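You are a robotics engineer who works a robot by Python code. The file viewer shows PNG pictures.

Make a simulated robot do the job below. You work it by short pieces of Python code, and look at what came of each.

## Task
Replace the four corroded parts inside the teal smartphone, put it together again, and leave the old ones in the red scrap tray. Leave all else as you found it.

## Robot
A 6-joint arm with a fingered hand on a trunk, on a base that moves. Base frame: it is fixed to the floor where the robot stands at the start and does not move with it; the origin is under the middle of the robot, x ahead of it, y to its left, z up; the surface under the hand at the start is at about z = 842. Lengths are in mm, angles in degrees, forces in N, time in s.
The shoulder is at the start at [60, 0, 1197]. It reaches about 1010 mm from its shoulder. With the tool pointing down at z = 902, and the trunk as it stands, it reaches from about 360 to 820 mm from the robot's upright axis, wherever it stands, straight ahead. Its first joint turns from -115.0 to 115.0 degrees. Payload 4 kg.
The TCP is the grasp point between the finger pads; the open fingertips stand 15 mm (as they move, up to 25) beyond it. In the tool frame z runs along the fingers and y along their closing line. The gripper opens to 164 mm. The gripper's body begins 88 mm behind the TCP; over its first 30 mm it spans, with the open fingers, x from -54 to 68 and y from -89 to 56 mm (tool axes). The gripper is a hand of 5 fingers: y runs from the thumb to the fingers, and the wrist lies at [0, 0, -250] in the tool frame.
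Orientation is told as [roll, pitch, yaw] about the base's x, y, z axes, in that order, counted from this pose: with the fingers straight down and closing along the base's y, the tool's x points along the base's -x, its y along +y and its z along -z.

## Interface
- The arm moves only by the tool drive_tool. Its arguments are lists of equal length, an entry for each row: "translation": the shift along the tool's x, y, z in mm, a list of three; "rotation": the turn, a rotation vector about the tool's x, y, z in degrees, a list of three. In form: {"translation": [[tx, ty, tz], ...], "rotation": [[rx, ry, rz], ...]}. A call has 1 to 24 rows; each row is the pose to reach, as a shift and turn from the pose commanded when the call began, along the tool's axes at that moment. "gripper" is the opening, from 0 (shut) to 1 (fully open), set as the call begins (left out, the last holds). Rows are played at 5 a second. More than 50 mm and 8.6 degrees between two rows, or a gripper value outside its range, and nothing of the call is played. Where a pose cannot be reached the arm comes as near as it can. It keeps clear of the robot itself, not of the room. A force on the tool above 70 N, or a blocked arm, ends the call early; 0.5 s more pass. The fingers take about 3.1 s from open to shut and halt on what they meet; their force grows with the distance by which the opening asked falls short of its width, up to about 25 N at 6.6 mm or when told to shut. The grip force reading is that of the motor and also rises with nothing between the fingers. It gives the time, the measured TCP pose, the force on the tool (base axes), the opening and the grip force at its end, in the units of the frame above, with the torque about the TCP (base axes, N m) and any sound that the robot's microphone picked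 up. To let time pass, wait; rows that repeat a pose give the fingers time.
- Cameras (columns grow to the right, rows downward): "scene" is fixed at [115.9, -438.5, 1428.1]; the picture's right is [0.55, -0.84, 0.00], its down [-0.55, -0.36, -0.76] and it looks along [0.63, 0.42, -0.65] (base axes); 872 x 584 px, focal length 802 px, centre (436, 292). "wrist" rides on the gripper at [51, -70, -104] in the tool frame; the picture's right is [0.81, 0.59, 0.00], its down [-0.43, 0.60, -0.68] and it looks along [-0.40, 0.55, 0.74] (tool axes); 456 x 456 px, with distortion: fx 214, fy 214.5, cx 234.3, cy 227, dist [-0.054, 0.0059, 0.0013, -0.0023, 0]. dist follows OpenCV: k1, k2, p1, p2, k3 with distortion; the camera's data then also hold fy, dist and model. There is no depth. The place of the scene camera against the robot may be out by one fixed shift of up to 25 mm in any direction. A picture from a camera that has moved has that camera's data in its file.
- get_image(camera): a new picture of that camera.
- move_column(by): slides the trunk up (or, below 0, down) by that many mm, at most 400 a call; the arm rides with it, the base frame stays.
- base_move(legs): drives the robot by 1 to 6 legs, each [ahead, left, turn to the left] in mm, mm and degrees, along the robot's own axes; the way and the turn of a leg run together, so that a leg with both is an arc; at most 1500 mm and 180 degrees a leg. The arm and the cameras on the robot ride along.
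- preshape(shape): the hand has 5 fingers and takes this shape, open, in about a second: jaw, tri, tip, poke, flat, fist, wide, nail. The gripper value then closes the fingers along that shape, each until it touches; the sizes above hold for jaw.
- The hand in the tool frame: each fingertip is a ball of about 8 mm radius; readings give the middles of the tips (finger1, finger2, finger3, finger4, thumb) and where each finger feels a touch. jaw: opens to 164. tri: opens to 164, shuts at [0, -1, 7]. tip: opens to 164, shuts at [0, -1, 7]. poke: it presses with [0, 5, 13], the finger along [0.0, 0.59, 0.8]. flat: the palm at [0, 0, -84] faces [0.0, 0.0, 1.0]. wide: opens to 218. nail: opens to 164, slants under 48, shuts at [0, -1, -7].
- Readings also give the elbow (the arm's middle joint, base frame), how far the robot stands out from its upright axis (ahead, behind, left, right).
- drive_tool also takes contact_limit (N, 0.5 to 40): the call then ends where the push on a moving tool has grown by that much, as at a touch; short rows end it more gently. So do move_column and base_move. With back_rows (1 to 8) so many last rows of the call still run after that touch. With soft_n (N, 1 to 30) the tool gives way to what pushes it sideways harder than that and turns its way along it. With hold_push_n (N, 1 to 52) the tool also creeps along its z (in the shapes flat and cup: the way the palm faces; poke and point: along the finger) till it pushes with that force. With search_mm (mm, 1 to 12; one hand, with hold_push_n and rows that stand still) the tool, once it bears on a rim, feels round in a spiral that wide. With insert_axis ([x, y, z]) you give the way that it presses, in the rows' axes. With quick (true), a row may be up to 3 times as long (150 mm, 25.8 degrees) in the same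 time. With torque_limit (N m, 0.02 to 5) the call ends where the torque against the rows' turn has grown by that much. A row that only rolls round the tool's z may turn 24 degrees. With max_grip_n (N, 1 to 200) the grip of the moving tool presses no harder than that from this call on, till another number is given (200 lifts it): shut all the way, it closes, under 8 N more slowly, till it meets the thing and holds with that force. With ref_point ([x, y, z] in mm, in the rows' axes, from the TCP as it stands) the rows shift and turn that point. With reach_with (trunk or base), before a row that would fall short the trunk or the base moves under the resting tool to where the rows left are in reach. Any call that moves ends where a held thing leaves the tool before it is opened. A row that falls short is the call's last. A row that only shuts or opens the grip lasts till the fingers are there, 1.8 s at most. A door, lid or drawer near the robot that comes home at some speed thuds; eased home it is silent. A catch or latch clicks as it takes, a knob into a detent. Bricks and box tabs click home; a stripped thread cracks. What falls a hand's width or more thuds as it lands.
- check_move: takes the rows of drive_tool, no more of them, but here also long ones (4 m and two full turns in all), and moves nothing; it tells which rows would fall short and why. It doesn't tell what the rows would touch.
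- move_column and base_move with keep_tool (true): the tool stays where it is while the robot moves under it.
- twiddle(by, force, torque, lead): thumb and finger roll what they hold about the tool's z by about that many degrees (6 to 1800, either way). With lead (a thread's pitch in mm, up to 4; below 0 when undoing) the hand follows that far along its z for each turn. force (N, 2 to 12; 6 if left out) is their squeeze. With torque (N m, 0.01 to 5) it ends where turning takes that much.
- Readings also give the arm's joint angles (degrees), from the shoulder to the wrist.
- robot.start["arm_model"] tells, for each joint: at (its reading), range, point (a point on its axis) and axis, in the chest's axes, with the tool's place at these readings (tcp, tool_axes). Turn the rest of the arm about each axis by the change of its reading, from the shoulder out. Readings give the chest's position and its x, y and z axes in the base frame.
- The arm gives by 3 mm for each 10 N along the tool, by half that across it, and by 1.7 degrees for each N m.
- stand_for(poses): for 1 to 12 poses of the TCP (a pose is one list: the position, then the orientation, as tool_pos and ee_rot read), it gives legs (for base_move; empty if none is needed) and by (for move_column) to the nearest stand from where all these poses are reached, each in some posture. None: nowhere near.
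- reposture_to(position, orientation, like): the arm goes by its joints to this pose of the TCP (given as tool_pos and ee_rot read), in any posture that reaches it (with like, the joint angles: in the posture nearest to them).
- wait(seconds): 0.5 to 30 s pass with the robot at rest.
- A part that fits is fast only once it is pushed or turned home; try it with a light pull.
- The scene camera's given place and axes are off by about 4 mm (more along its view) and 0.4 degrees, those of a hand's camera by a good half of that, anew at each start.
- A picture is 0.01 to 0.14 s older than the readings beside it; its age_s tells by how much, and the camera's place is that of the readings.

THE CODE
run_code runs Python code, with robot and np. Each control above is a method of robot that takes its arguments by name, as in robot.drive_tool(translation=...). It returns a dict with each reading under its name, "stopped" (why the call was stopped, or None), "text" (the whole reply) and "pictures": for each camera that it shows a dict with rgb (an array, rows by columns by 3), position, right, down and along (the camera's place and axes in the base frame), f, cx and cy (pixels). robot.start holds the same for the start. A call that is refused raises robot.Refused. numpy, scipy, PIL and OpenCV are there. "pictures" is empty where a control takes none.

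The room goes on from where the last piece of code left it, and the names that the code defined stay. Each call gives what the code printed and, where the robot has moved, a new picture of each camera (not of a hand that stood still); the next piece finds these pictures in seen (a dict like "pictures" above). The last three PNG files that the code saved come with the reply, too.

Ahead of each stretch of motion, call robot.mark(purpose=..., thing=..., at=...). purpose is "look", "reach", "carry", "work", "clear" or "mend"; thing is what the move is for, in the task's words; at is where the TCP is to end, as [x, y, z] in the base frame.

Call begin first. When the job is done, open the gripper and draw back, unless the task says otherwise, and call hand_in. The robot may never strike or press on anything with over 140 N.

Request:
begin()

```text
The code runs in /workdir/runs/start0.
time: 0.0
tool_pos: [492.5, -165.5, 1041.3]
ee_rot: [0.0, 0.1, 0.0]
force: [0.4, -0.4, -0.8]
moment: [0.01, 0.0, -0.01]
width: 164.0
grasp_force: 0.0
shape: jaw
fingertips: [[84.8, -28.0, 6.5], [53.4, 72.8, 6.7], [-53.6, 73.2, 7.0], [-84.7, -27.8, 5.9], [0.3, -89.7, 6.7]]
joint angles: [20.9, 15.3, 0.0, 115.6, 0.0, 49.2, -110.9]
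elbow: [182.2, -48.7, 1526.5]
trunk travel left (down, up): [-725.0, 265.0]
robot x, y, heading: [0.2, -0.7, -0.2]
stands out: [589.0, 308.0, 308.0, 308.0]
chest position: [0.1, 1.5, 1196.7]
chest axes: [[1.0, 0.0, -0.0011], [0.0, 1.0, -0.0003], [0.0011, 0.0003, 1.0]]
at 0 s; pictures: scene, wrist
```

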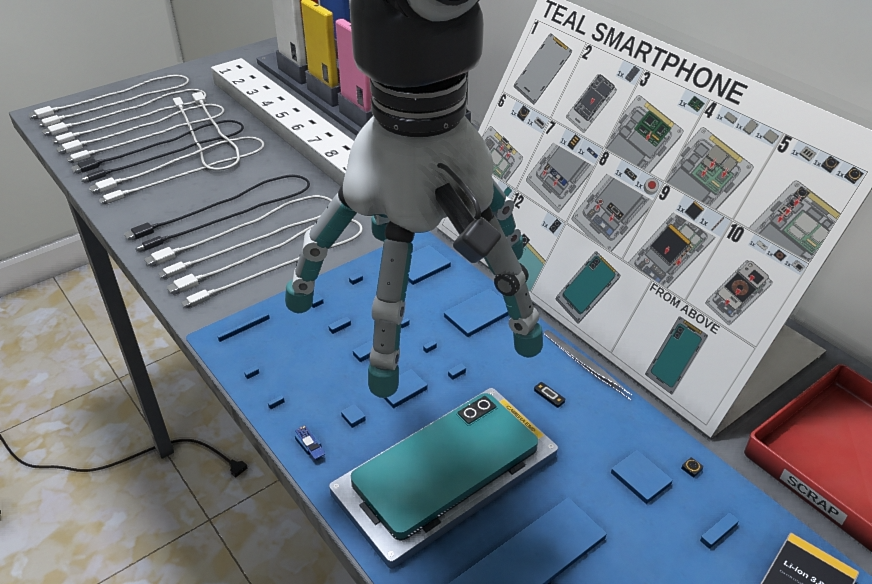

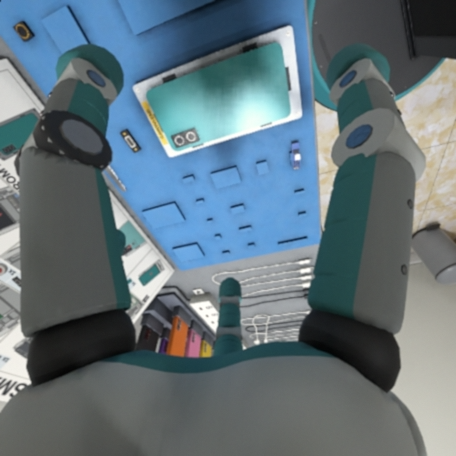

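```python
import numpy as np, cv2, json
from PIL import Image
s=robot.start
print({k:v for k,v in s.items() if k not in('pictures','text')})
for c,p in s['pictures'].items():
    print(c,{k:v for k,v in p.items() if k!='rgb'})
def crop(img,box,scale,name):
    im=Image.fromarray(img).crop(box)
    im=im.resize((int(im.width*scale),int(im.height*scale)),Image.LANCZOS); im.save(name)
sc=s['pictures']['scene']['rgb']
crop(sc,(480,0,872,260),3.5,'a.png')
crop(sc,(480,180,872,440),3.5,'b.png')
crop(sc,(180,230,700,584),2.8,'c.png')
```

```text
{'stopped': None, 'time': 0.0, 'tool_pos': [492.5, -165.5, 1041.3], 'ee_rot': [0.0, 0.1, 0.0], 'force': [0.4, -0.4, -0.8], 'moment': [0.01, 0.0, -0.01], 'width': 164.0, 'grasp_force': 0.0, 'shape': 'jaw', 'fingertips': [[84.8, -28.0, 6.5], [53.4, 72.8, 6.7], [-53.6, 73.2, 7.0], [-84.7, -27.8, 5.9], [0.3, -89.7, 6.7]], 'joint angles': [20.9, 15.3, 0.0, 115.6, 0.0, 49.2, -110.9], 'elbow': [182.2, -48.7, 1526.5], 'trunk travel left (down, up)': [-725.0, 265.0], 'robot x, y, heading': [0.2, -0.7, -0.2], 'stands out': [589.0, 308.0, 308.0, 308.0], 'chest position': [0.1, 1.5, 1196.7], 'chest axes': [[1.0, 0.0, -0.0011], [0.0, 1.0, -0.0003], [0.0011, 0.0003, 1.0]], 'arm_model': {'at': [20.94, 15.26, 0.0, 115.58, -0.01, 49.15, -110.93], 'range': [[-112.0, 112.0], [-18.0, 155.0], [0.0, 0.0], [2.0, 147.0], [-164.0, 164.0], [-81.0, 81.0], [-172.0, 172.0]], 'point': [[58.8, -0.3, -99.6], [58.7, -0.3, 0.4], [84.6, -10.3, 102.5], [180.1, -47.0, 330.6], [295.4, -91.1, 275.6], [489.8, -165.3, 96.0], [489.9, -165.3, 26.0]], 'axis': [[0.0011, 0.0003, -1.0], [0.3573, 0.934, 0.0007], [0.0, 0.0, 0.0], [0.3573, 0.934, 0.0007], [0.7073, -0.2701, -0.6533], [0.3572, 0.934, 0.0006], [0.0011, 0.0002, -1.0]], 'slides': [False, False, False, False, False, False,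 False], 'tcp': [490.1, -165.3, -154.0], 'tool_axes': [[-1.0, 0.0, -0.0011], [0.0, 1.0, 0.0002], [0.0011, 0.0002, -1.0]]}}
scene {'position': array([ 115.9, -438.5, 1428.1]), 'right': array([ 0.5501, -0.8351,  0.    ]), 'down': array([-0.5457, -0.3595, -0.757 ]), 'along': array([ 0.6321,  0.4164, -0.6535]), 'f': 802.3, 'cx': 436.0, 'cy': 292.0, 'age_s': 0.032}
wrist {'position': array([ 442.7, -234.3, 1144.9]), 'right': array([-8.082e-01,  5.889e-01,  5.000e-04]), 'down': array([0.4339, 0.595 , 0.6766]), 'along': array([ 0.3982,  0.5471, -0.7364]), 'f': 214.0, 'cx': 234.3, 'cy': 227.0, 'fy': 214.5, 'dist': array([-0.054 ,  0.0059,  0.0013, -0.0023,  0.    ]), 'model': 'radial', 'age_s': 0.036}
at 0 s; pictures: a.png, b.png, c.png
```

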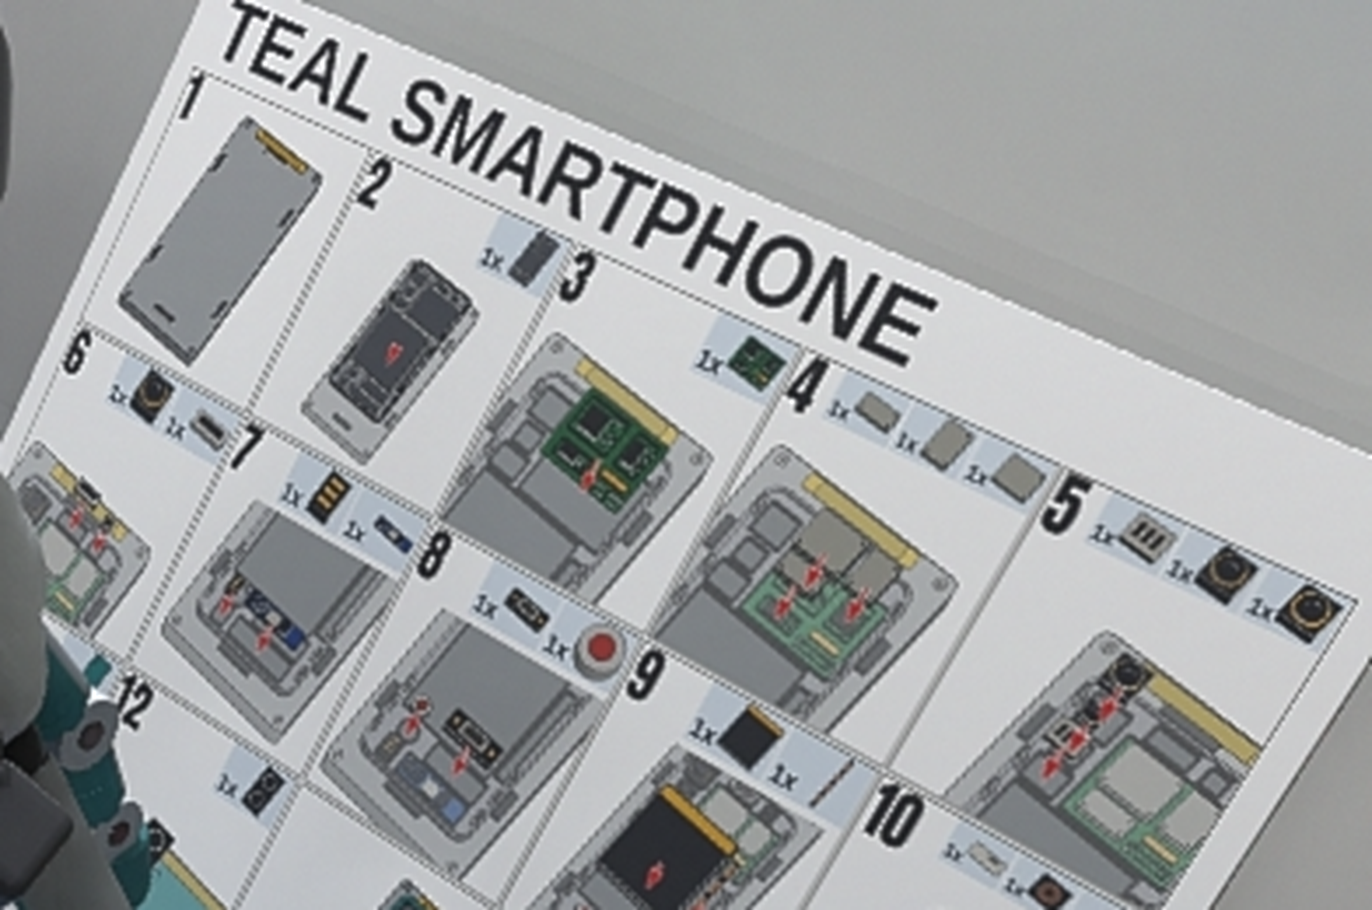

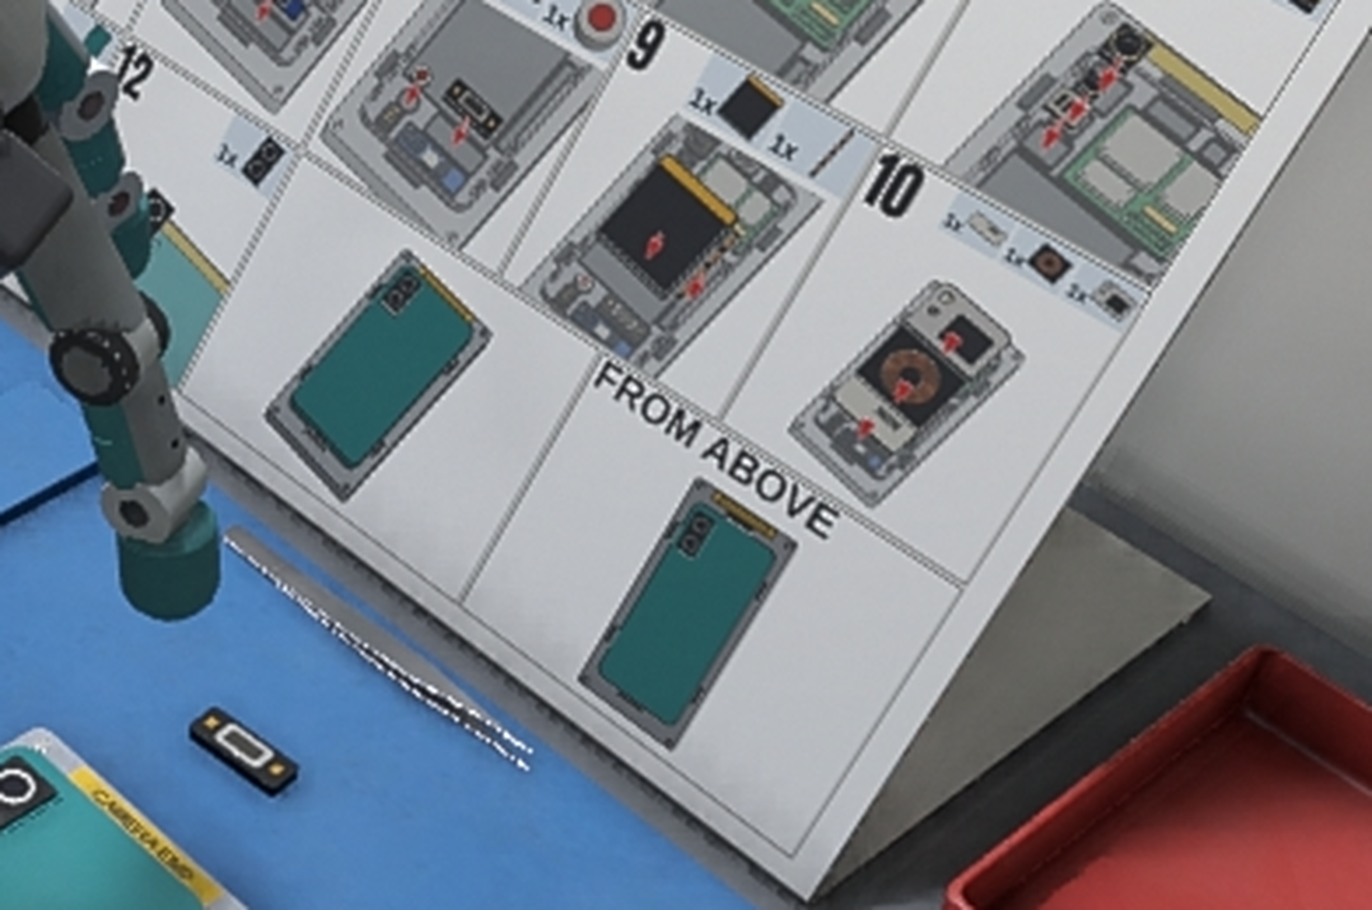

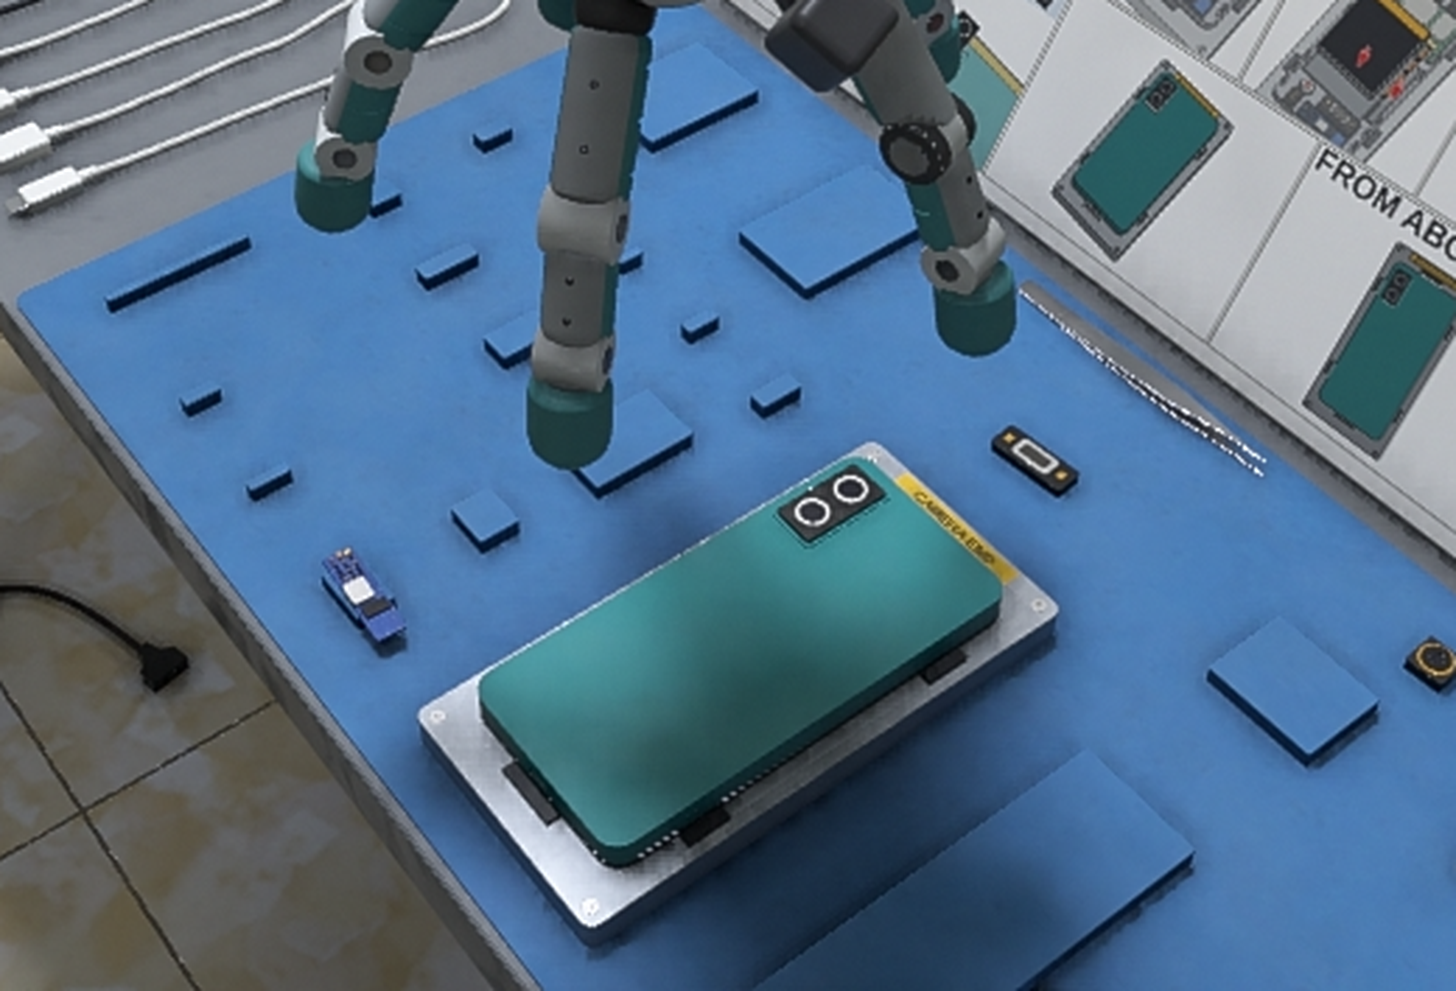

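```python
def avg(cam,n=8):
    ps=[robot.get_image(camera=cam) for i in range(n)]
    ps=[p['pictures'][cam] if 'pictures' in p else p for p in ps]
    p=dict(ps[-1]); p['rgb']=np.mean([q['rgb'].astype(float) for q in ps],0).round().astype(np.uint8)
    return p
def proj(p,P):
    P=np.asarray(P,float); d=P-np.array(p['position'])
    x=d@np.array(p['right']); y=d@np.array(p['down']); z=d@np.array(p['along'])
    x=x/z;y=y/z
    if 'dist' in p:
        k1,k2,p1,p2,k3=p['dist']; r2=x*x+y*y; f=1+k1*r2+k2*r2**2+k3*r2**3
        x,y=x*f+2*p1*x*y+p2*(r2+2*x*x), y*f+p1*(r2+2*y*y)+2*p2*x*y
    return np.stack([p['f']*x+p['cx'],p.get('fy',p['f'])*y+p['cy']],-1)
def ray(p,uv):
    uv=np.asarray(uv,float)
    if 'dist' in p:
        K=np.array([[p['f'],0,p['cx']],[0,p['fy'],p['cy']],[0,0,1]])
        x,y=cv2.undistortPointsIter(uv.reshape(1,1,2),K,np.array(p['dist']),None,None,(3,50,1e-9)).ravel()
    else: x,y=(uv[0]-p['cx'])/p['f'],(uv[1]-p['cy'])/p['f']
    d=x*np.array(p['right'])+y*np.array(p['down'])+np.array(p['along'])
    return d/np.linalg.norm(d)
def onz(p,uv,z):
    d=ray(p,uv); o=np.array(p['position']); return o+d*(z-o[2])/d[2]
def top(p,x0,x1,y0,y1,z,sc,name=None,grid=20):
    # picture: up=+x, left=+y
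    xs=x1-(np.arange(int((x1-x0)*sc))+.5)/sc; ys=y1-(np.arange(int((y1-y0)*sc))+.5)/sc
    X,Y=np.meshgrid(xs,ys,indexing='ij'); P=np.stack([X,Y,np.full_like(X,z)],-1)
    uv=proj(p,P).astype(np.float32)
    im=cv2.remap(p['rgb'],uv[...,0],uv[...,1],cv2.INTER_CUBIC)
    if grid:
        im=im.copy()
        for x in np.arange(np.ceil(x0/grid)*grid,x1,grid):
            r=int((x1-x)*sc); cv2.line(im,(0,r),(8,r),(255,255,0),1); cv2.putText(im,str(int(x)),(10,r+4),0,0.4,(255,255,0),1)
            for y in np.arange(np.ceil(y0/grid)*grid,y1,grid):
                cv2.circle(im,(int((y1-y)*sc),r),1,(255,0,255),-1)
        for y in np.arange(np.ceil(y0/grid)*grid,y1,grid):
            c=int((y1-y)*sc); cv2.line(im,(c,0),(c,8),(255,255,0),1); cv2.putText(im,str(int(y)),(c-16,20),0,0.4,(255,255,0),1)
    if name: Image.fromarray(im).save(name)
    return im
S0=avg('scene'); W0=avg('wrist')
print(S0.keys())
top(S0,340,800,-560,160,842,2,'a.png',grid=40)
top(W0,340,800,-560,160,842,2,'b.png',grid=40)
crop(W0['rgb'],(0,0,456,300),3.2,'c.png')
```

```text
dict_keys(['position', 'right', 'down', 'along', 'f', 'cx', 'cy', 'age_s', 'rgb'])
at 0 s; pictures: a.png, b.png, c.png
```

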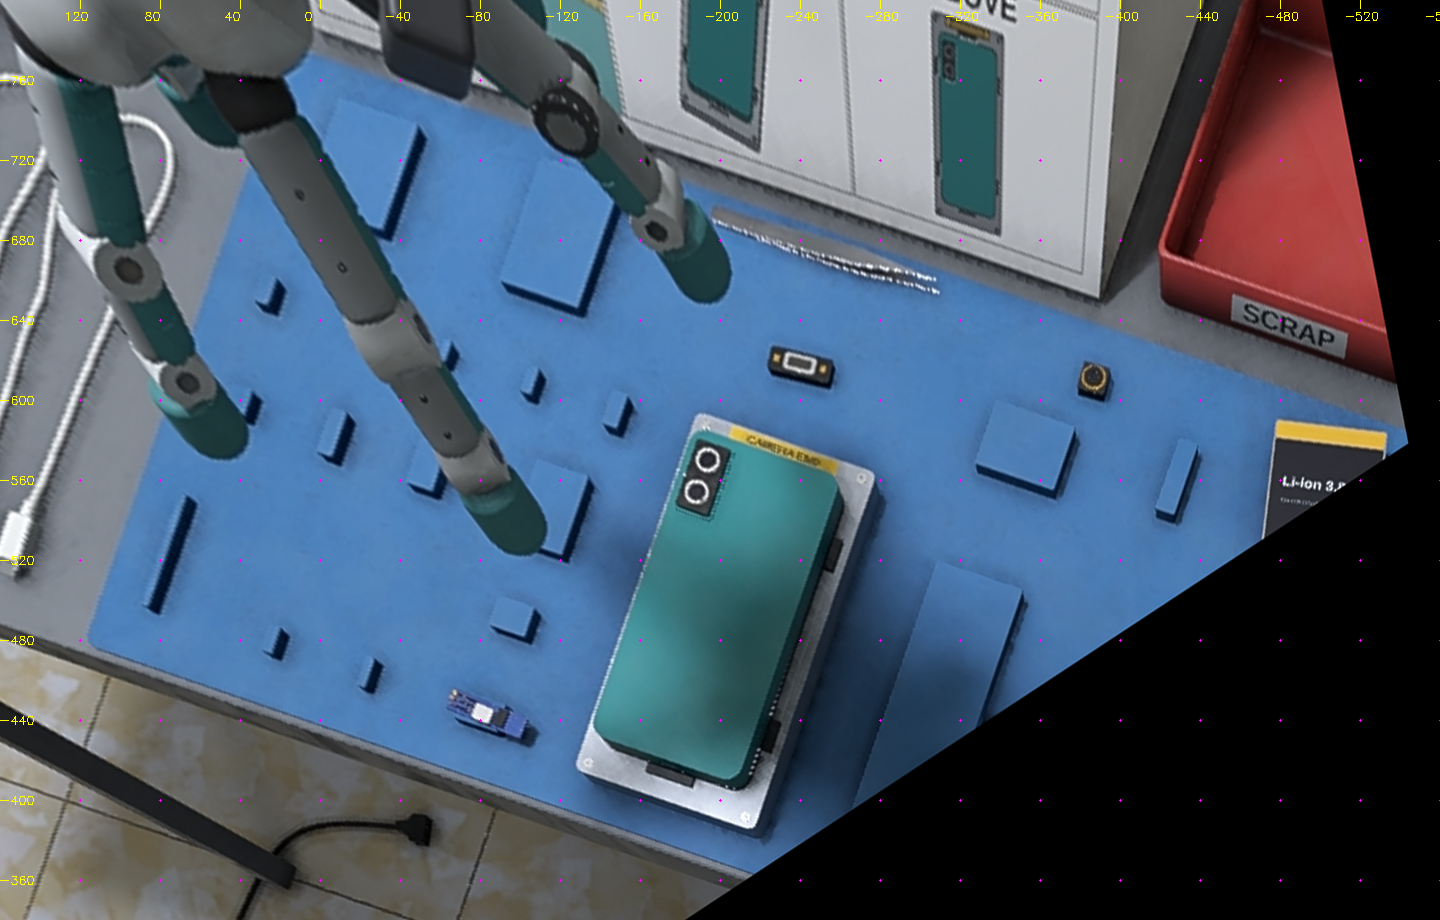

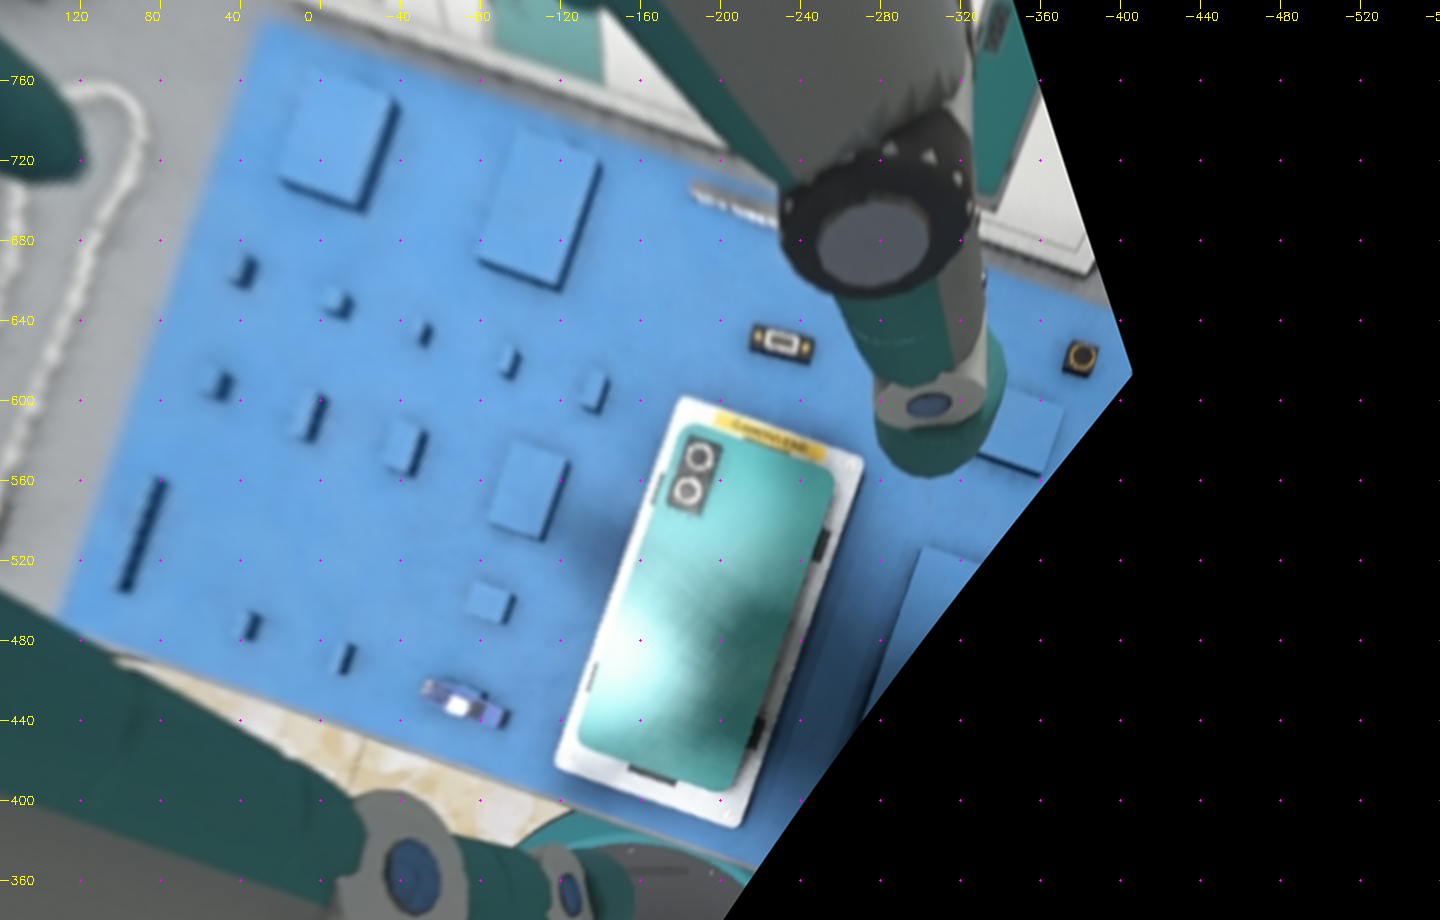

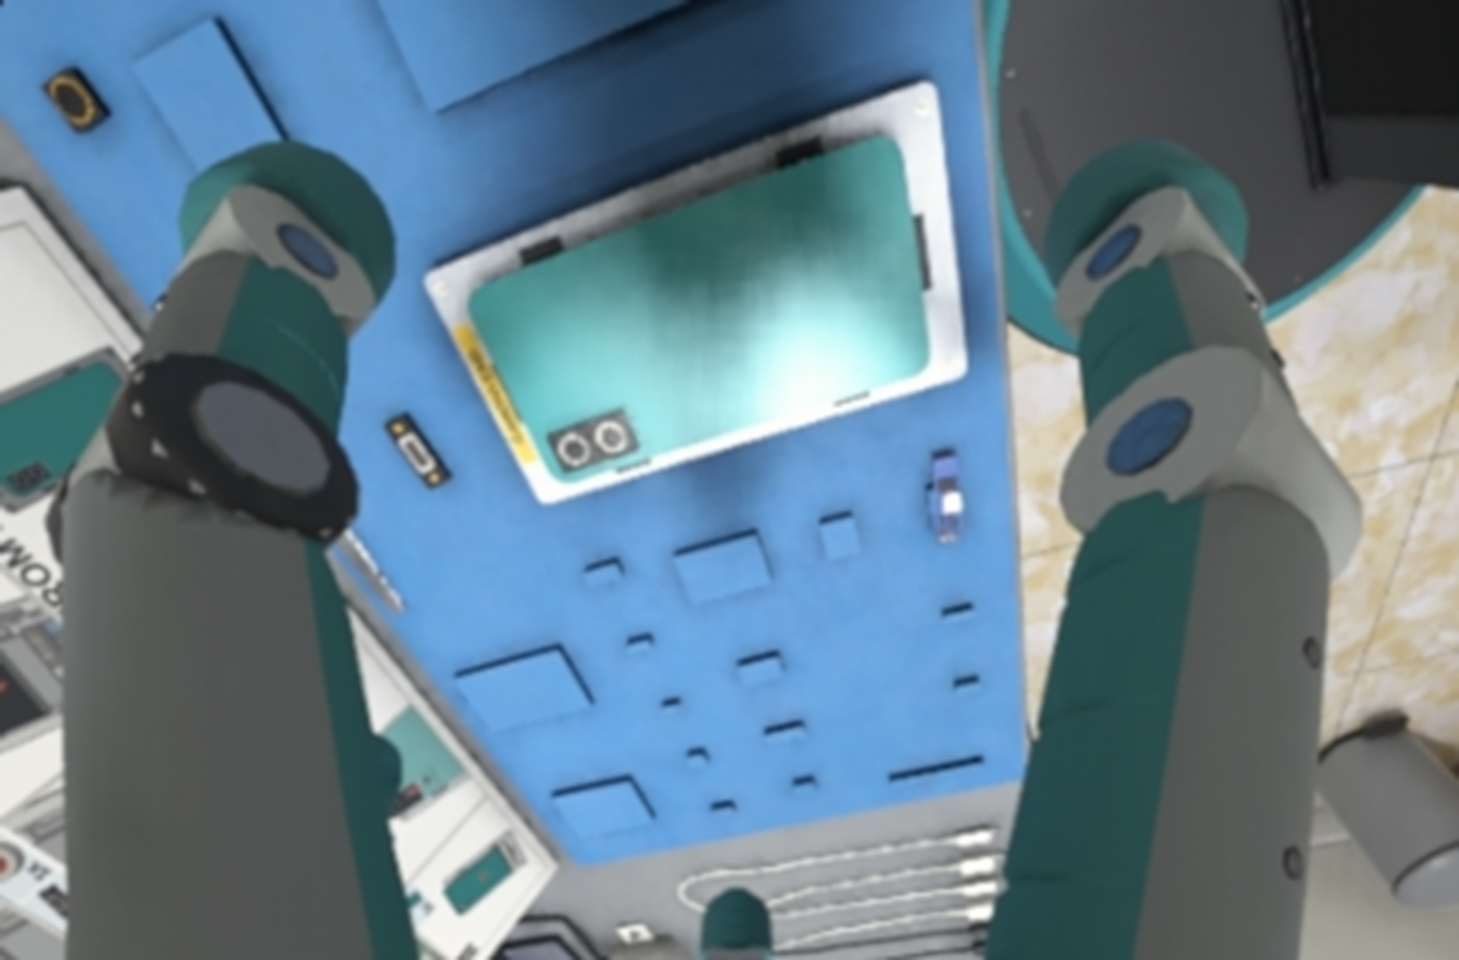

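```python
S0=avg('scene',24)
# board rectification via cell corners
src=np.float32([[535.5,20.5],[867.5,171],[755.5,347.5],[566.5,223.5]])
# cell grid: (0,0),(5,0),(5,2),(2,2)
dst=np.float32([[0,0],[5,0],[5,2],[2,2]])
H=cv2.getPerspectiveTransform(dst,src)
def board(c0,c1,r0,r1,sc,name,img=None):
    img=S0['rgb'] if img is None else img
    A=np.array([[1/sc,0,c0],[0,1/(sc*1.2),r0],[0,0,1]])
    im=cv2.warpPerspective(img,H@A,(int((c1-c0)*sc),int((r1-r0)*sc*1.2)),flags=cv2.INTER_LANCZOS4|cv2.WARP_INVERSE_MAP)
    Image.fromarray(im).save(name)
board(0,5,0,2,310,'a.png')
board(3,5,1,2,750,'b.png')
crop(S0['rgb'],(320,375,570,575),6,'c.png')
```

```text
at 0 s; pictures: a.png, b.png, c.png
```

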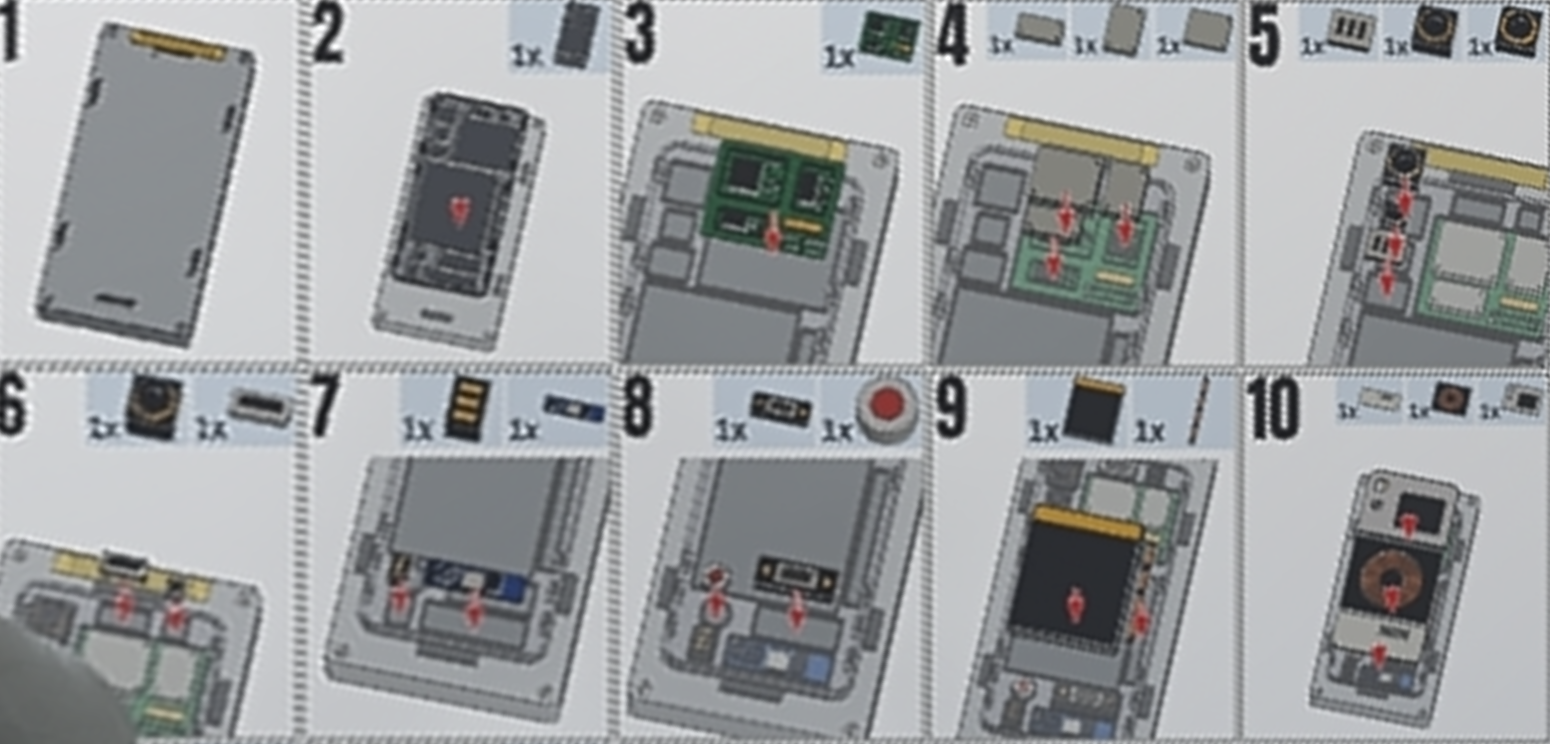

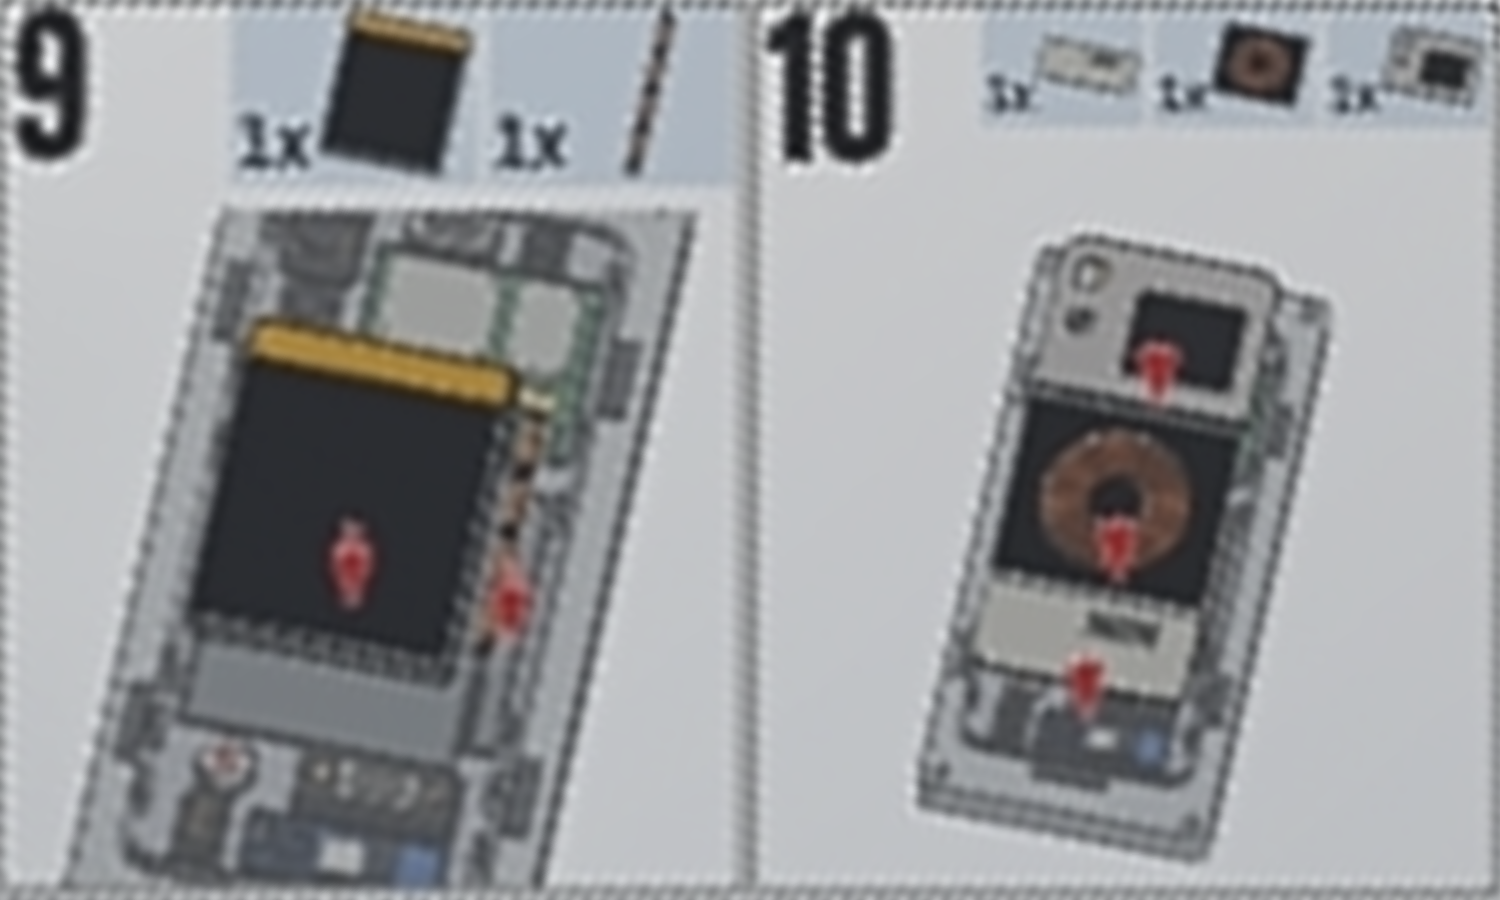

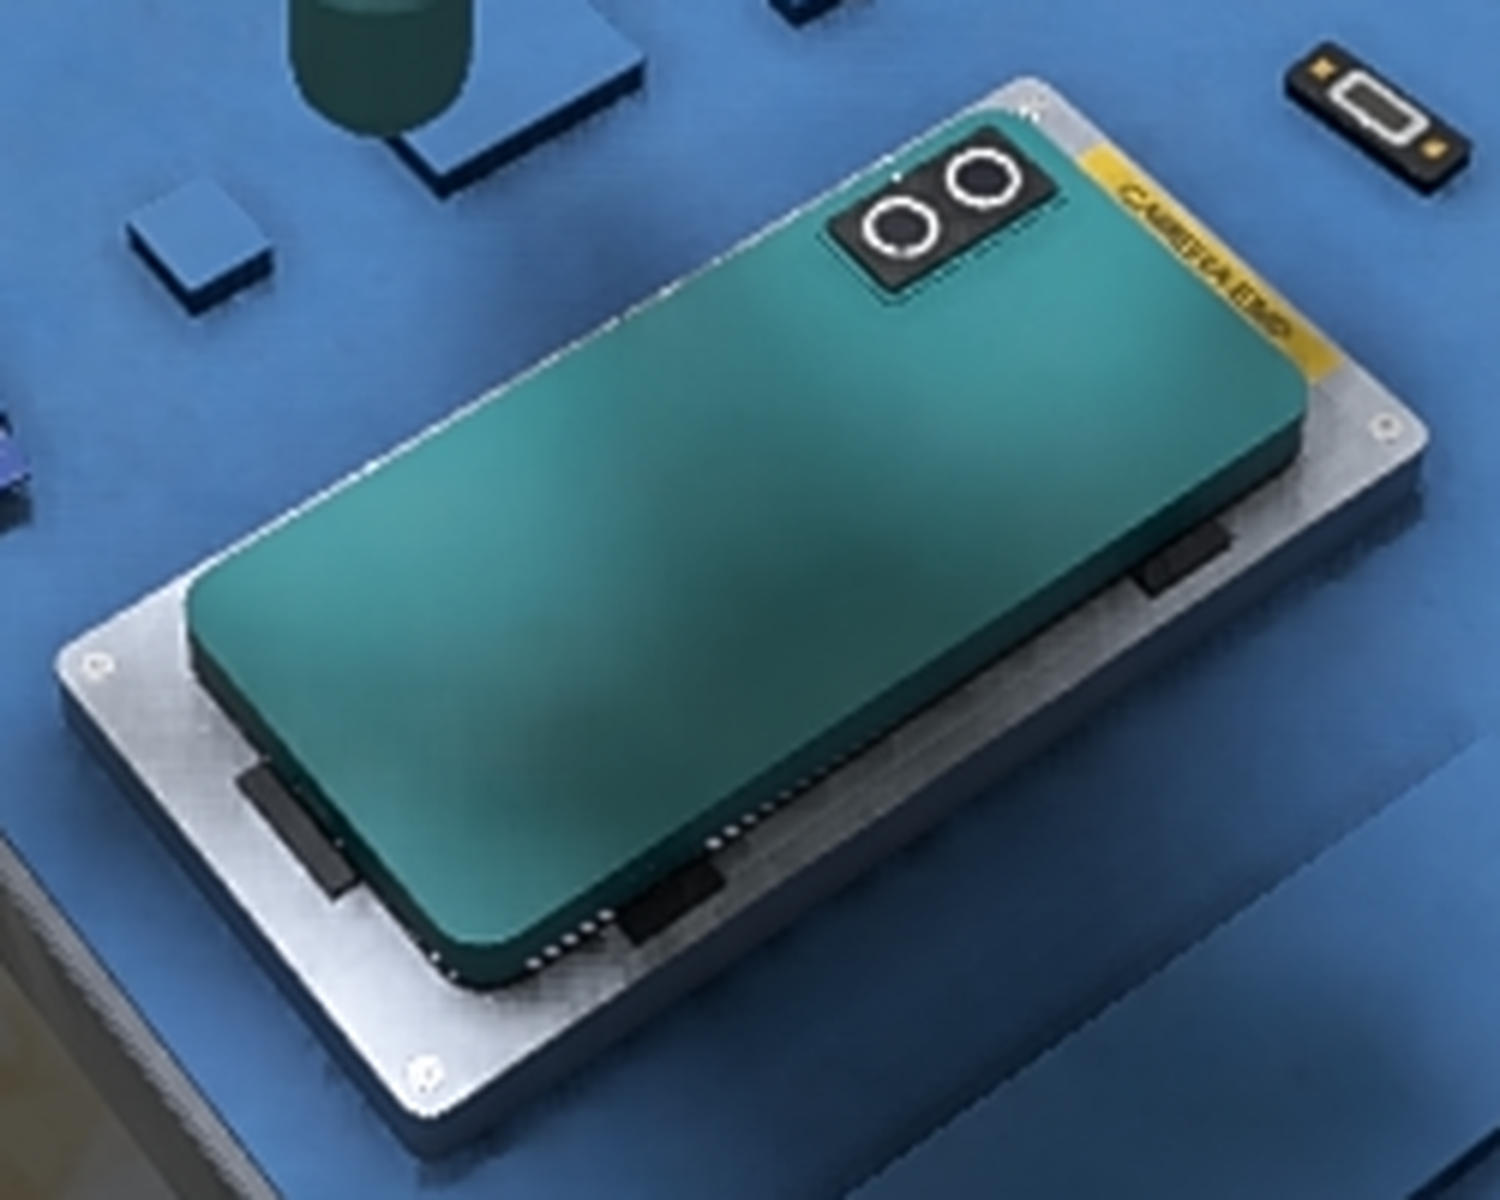

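```python
W0=avg('wrist',16)
def zoom(img,box,scale,name=None,step=10,gamma=1.0):
    x0,y0,x1,y1=box
    im=cv2.resize(img[y0:y1,x0:x1],None,fx=scale,fy=scale,interpolation=cv2.INTER_CUBIC)
    if gamma!=1: im=(255*(im/255.)**gamma).astype(np.uint8)
    if step:
      for x in range(-(-x0//step)*step,x1,step):
        c=int((x-x0+.5)*scale); cv2.line(im,(c,0),(c,8),(255,255,0),1); cv2.putText(im,str(x),(c-12,20),0,0.4,(255,255,0),1)
      for y in range(-(-y0//step)*step,y1,step):
        r=int((y-y0+.5)*scale); cv2.line(im,(0,r),(8,r),(255,255,0),1); cv2.putText(im,str(y),(10,r+4),0,0.4,(255,255,0),1)
    if name: Image.fromarray(im).save(name)
    return im
zoom(W0['rgb'],(110,15,310,185),7,'a.png',gamma=1.5)
zoom(S0['rgb'],(270,250,570,470),5,'b.png')
zoom(S0['rgb'],(660,340,872,584),5,'c.png')
```

```text
at 0 s; pictures: a.png, b.png, c.png
```

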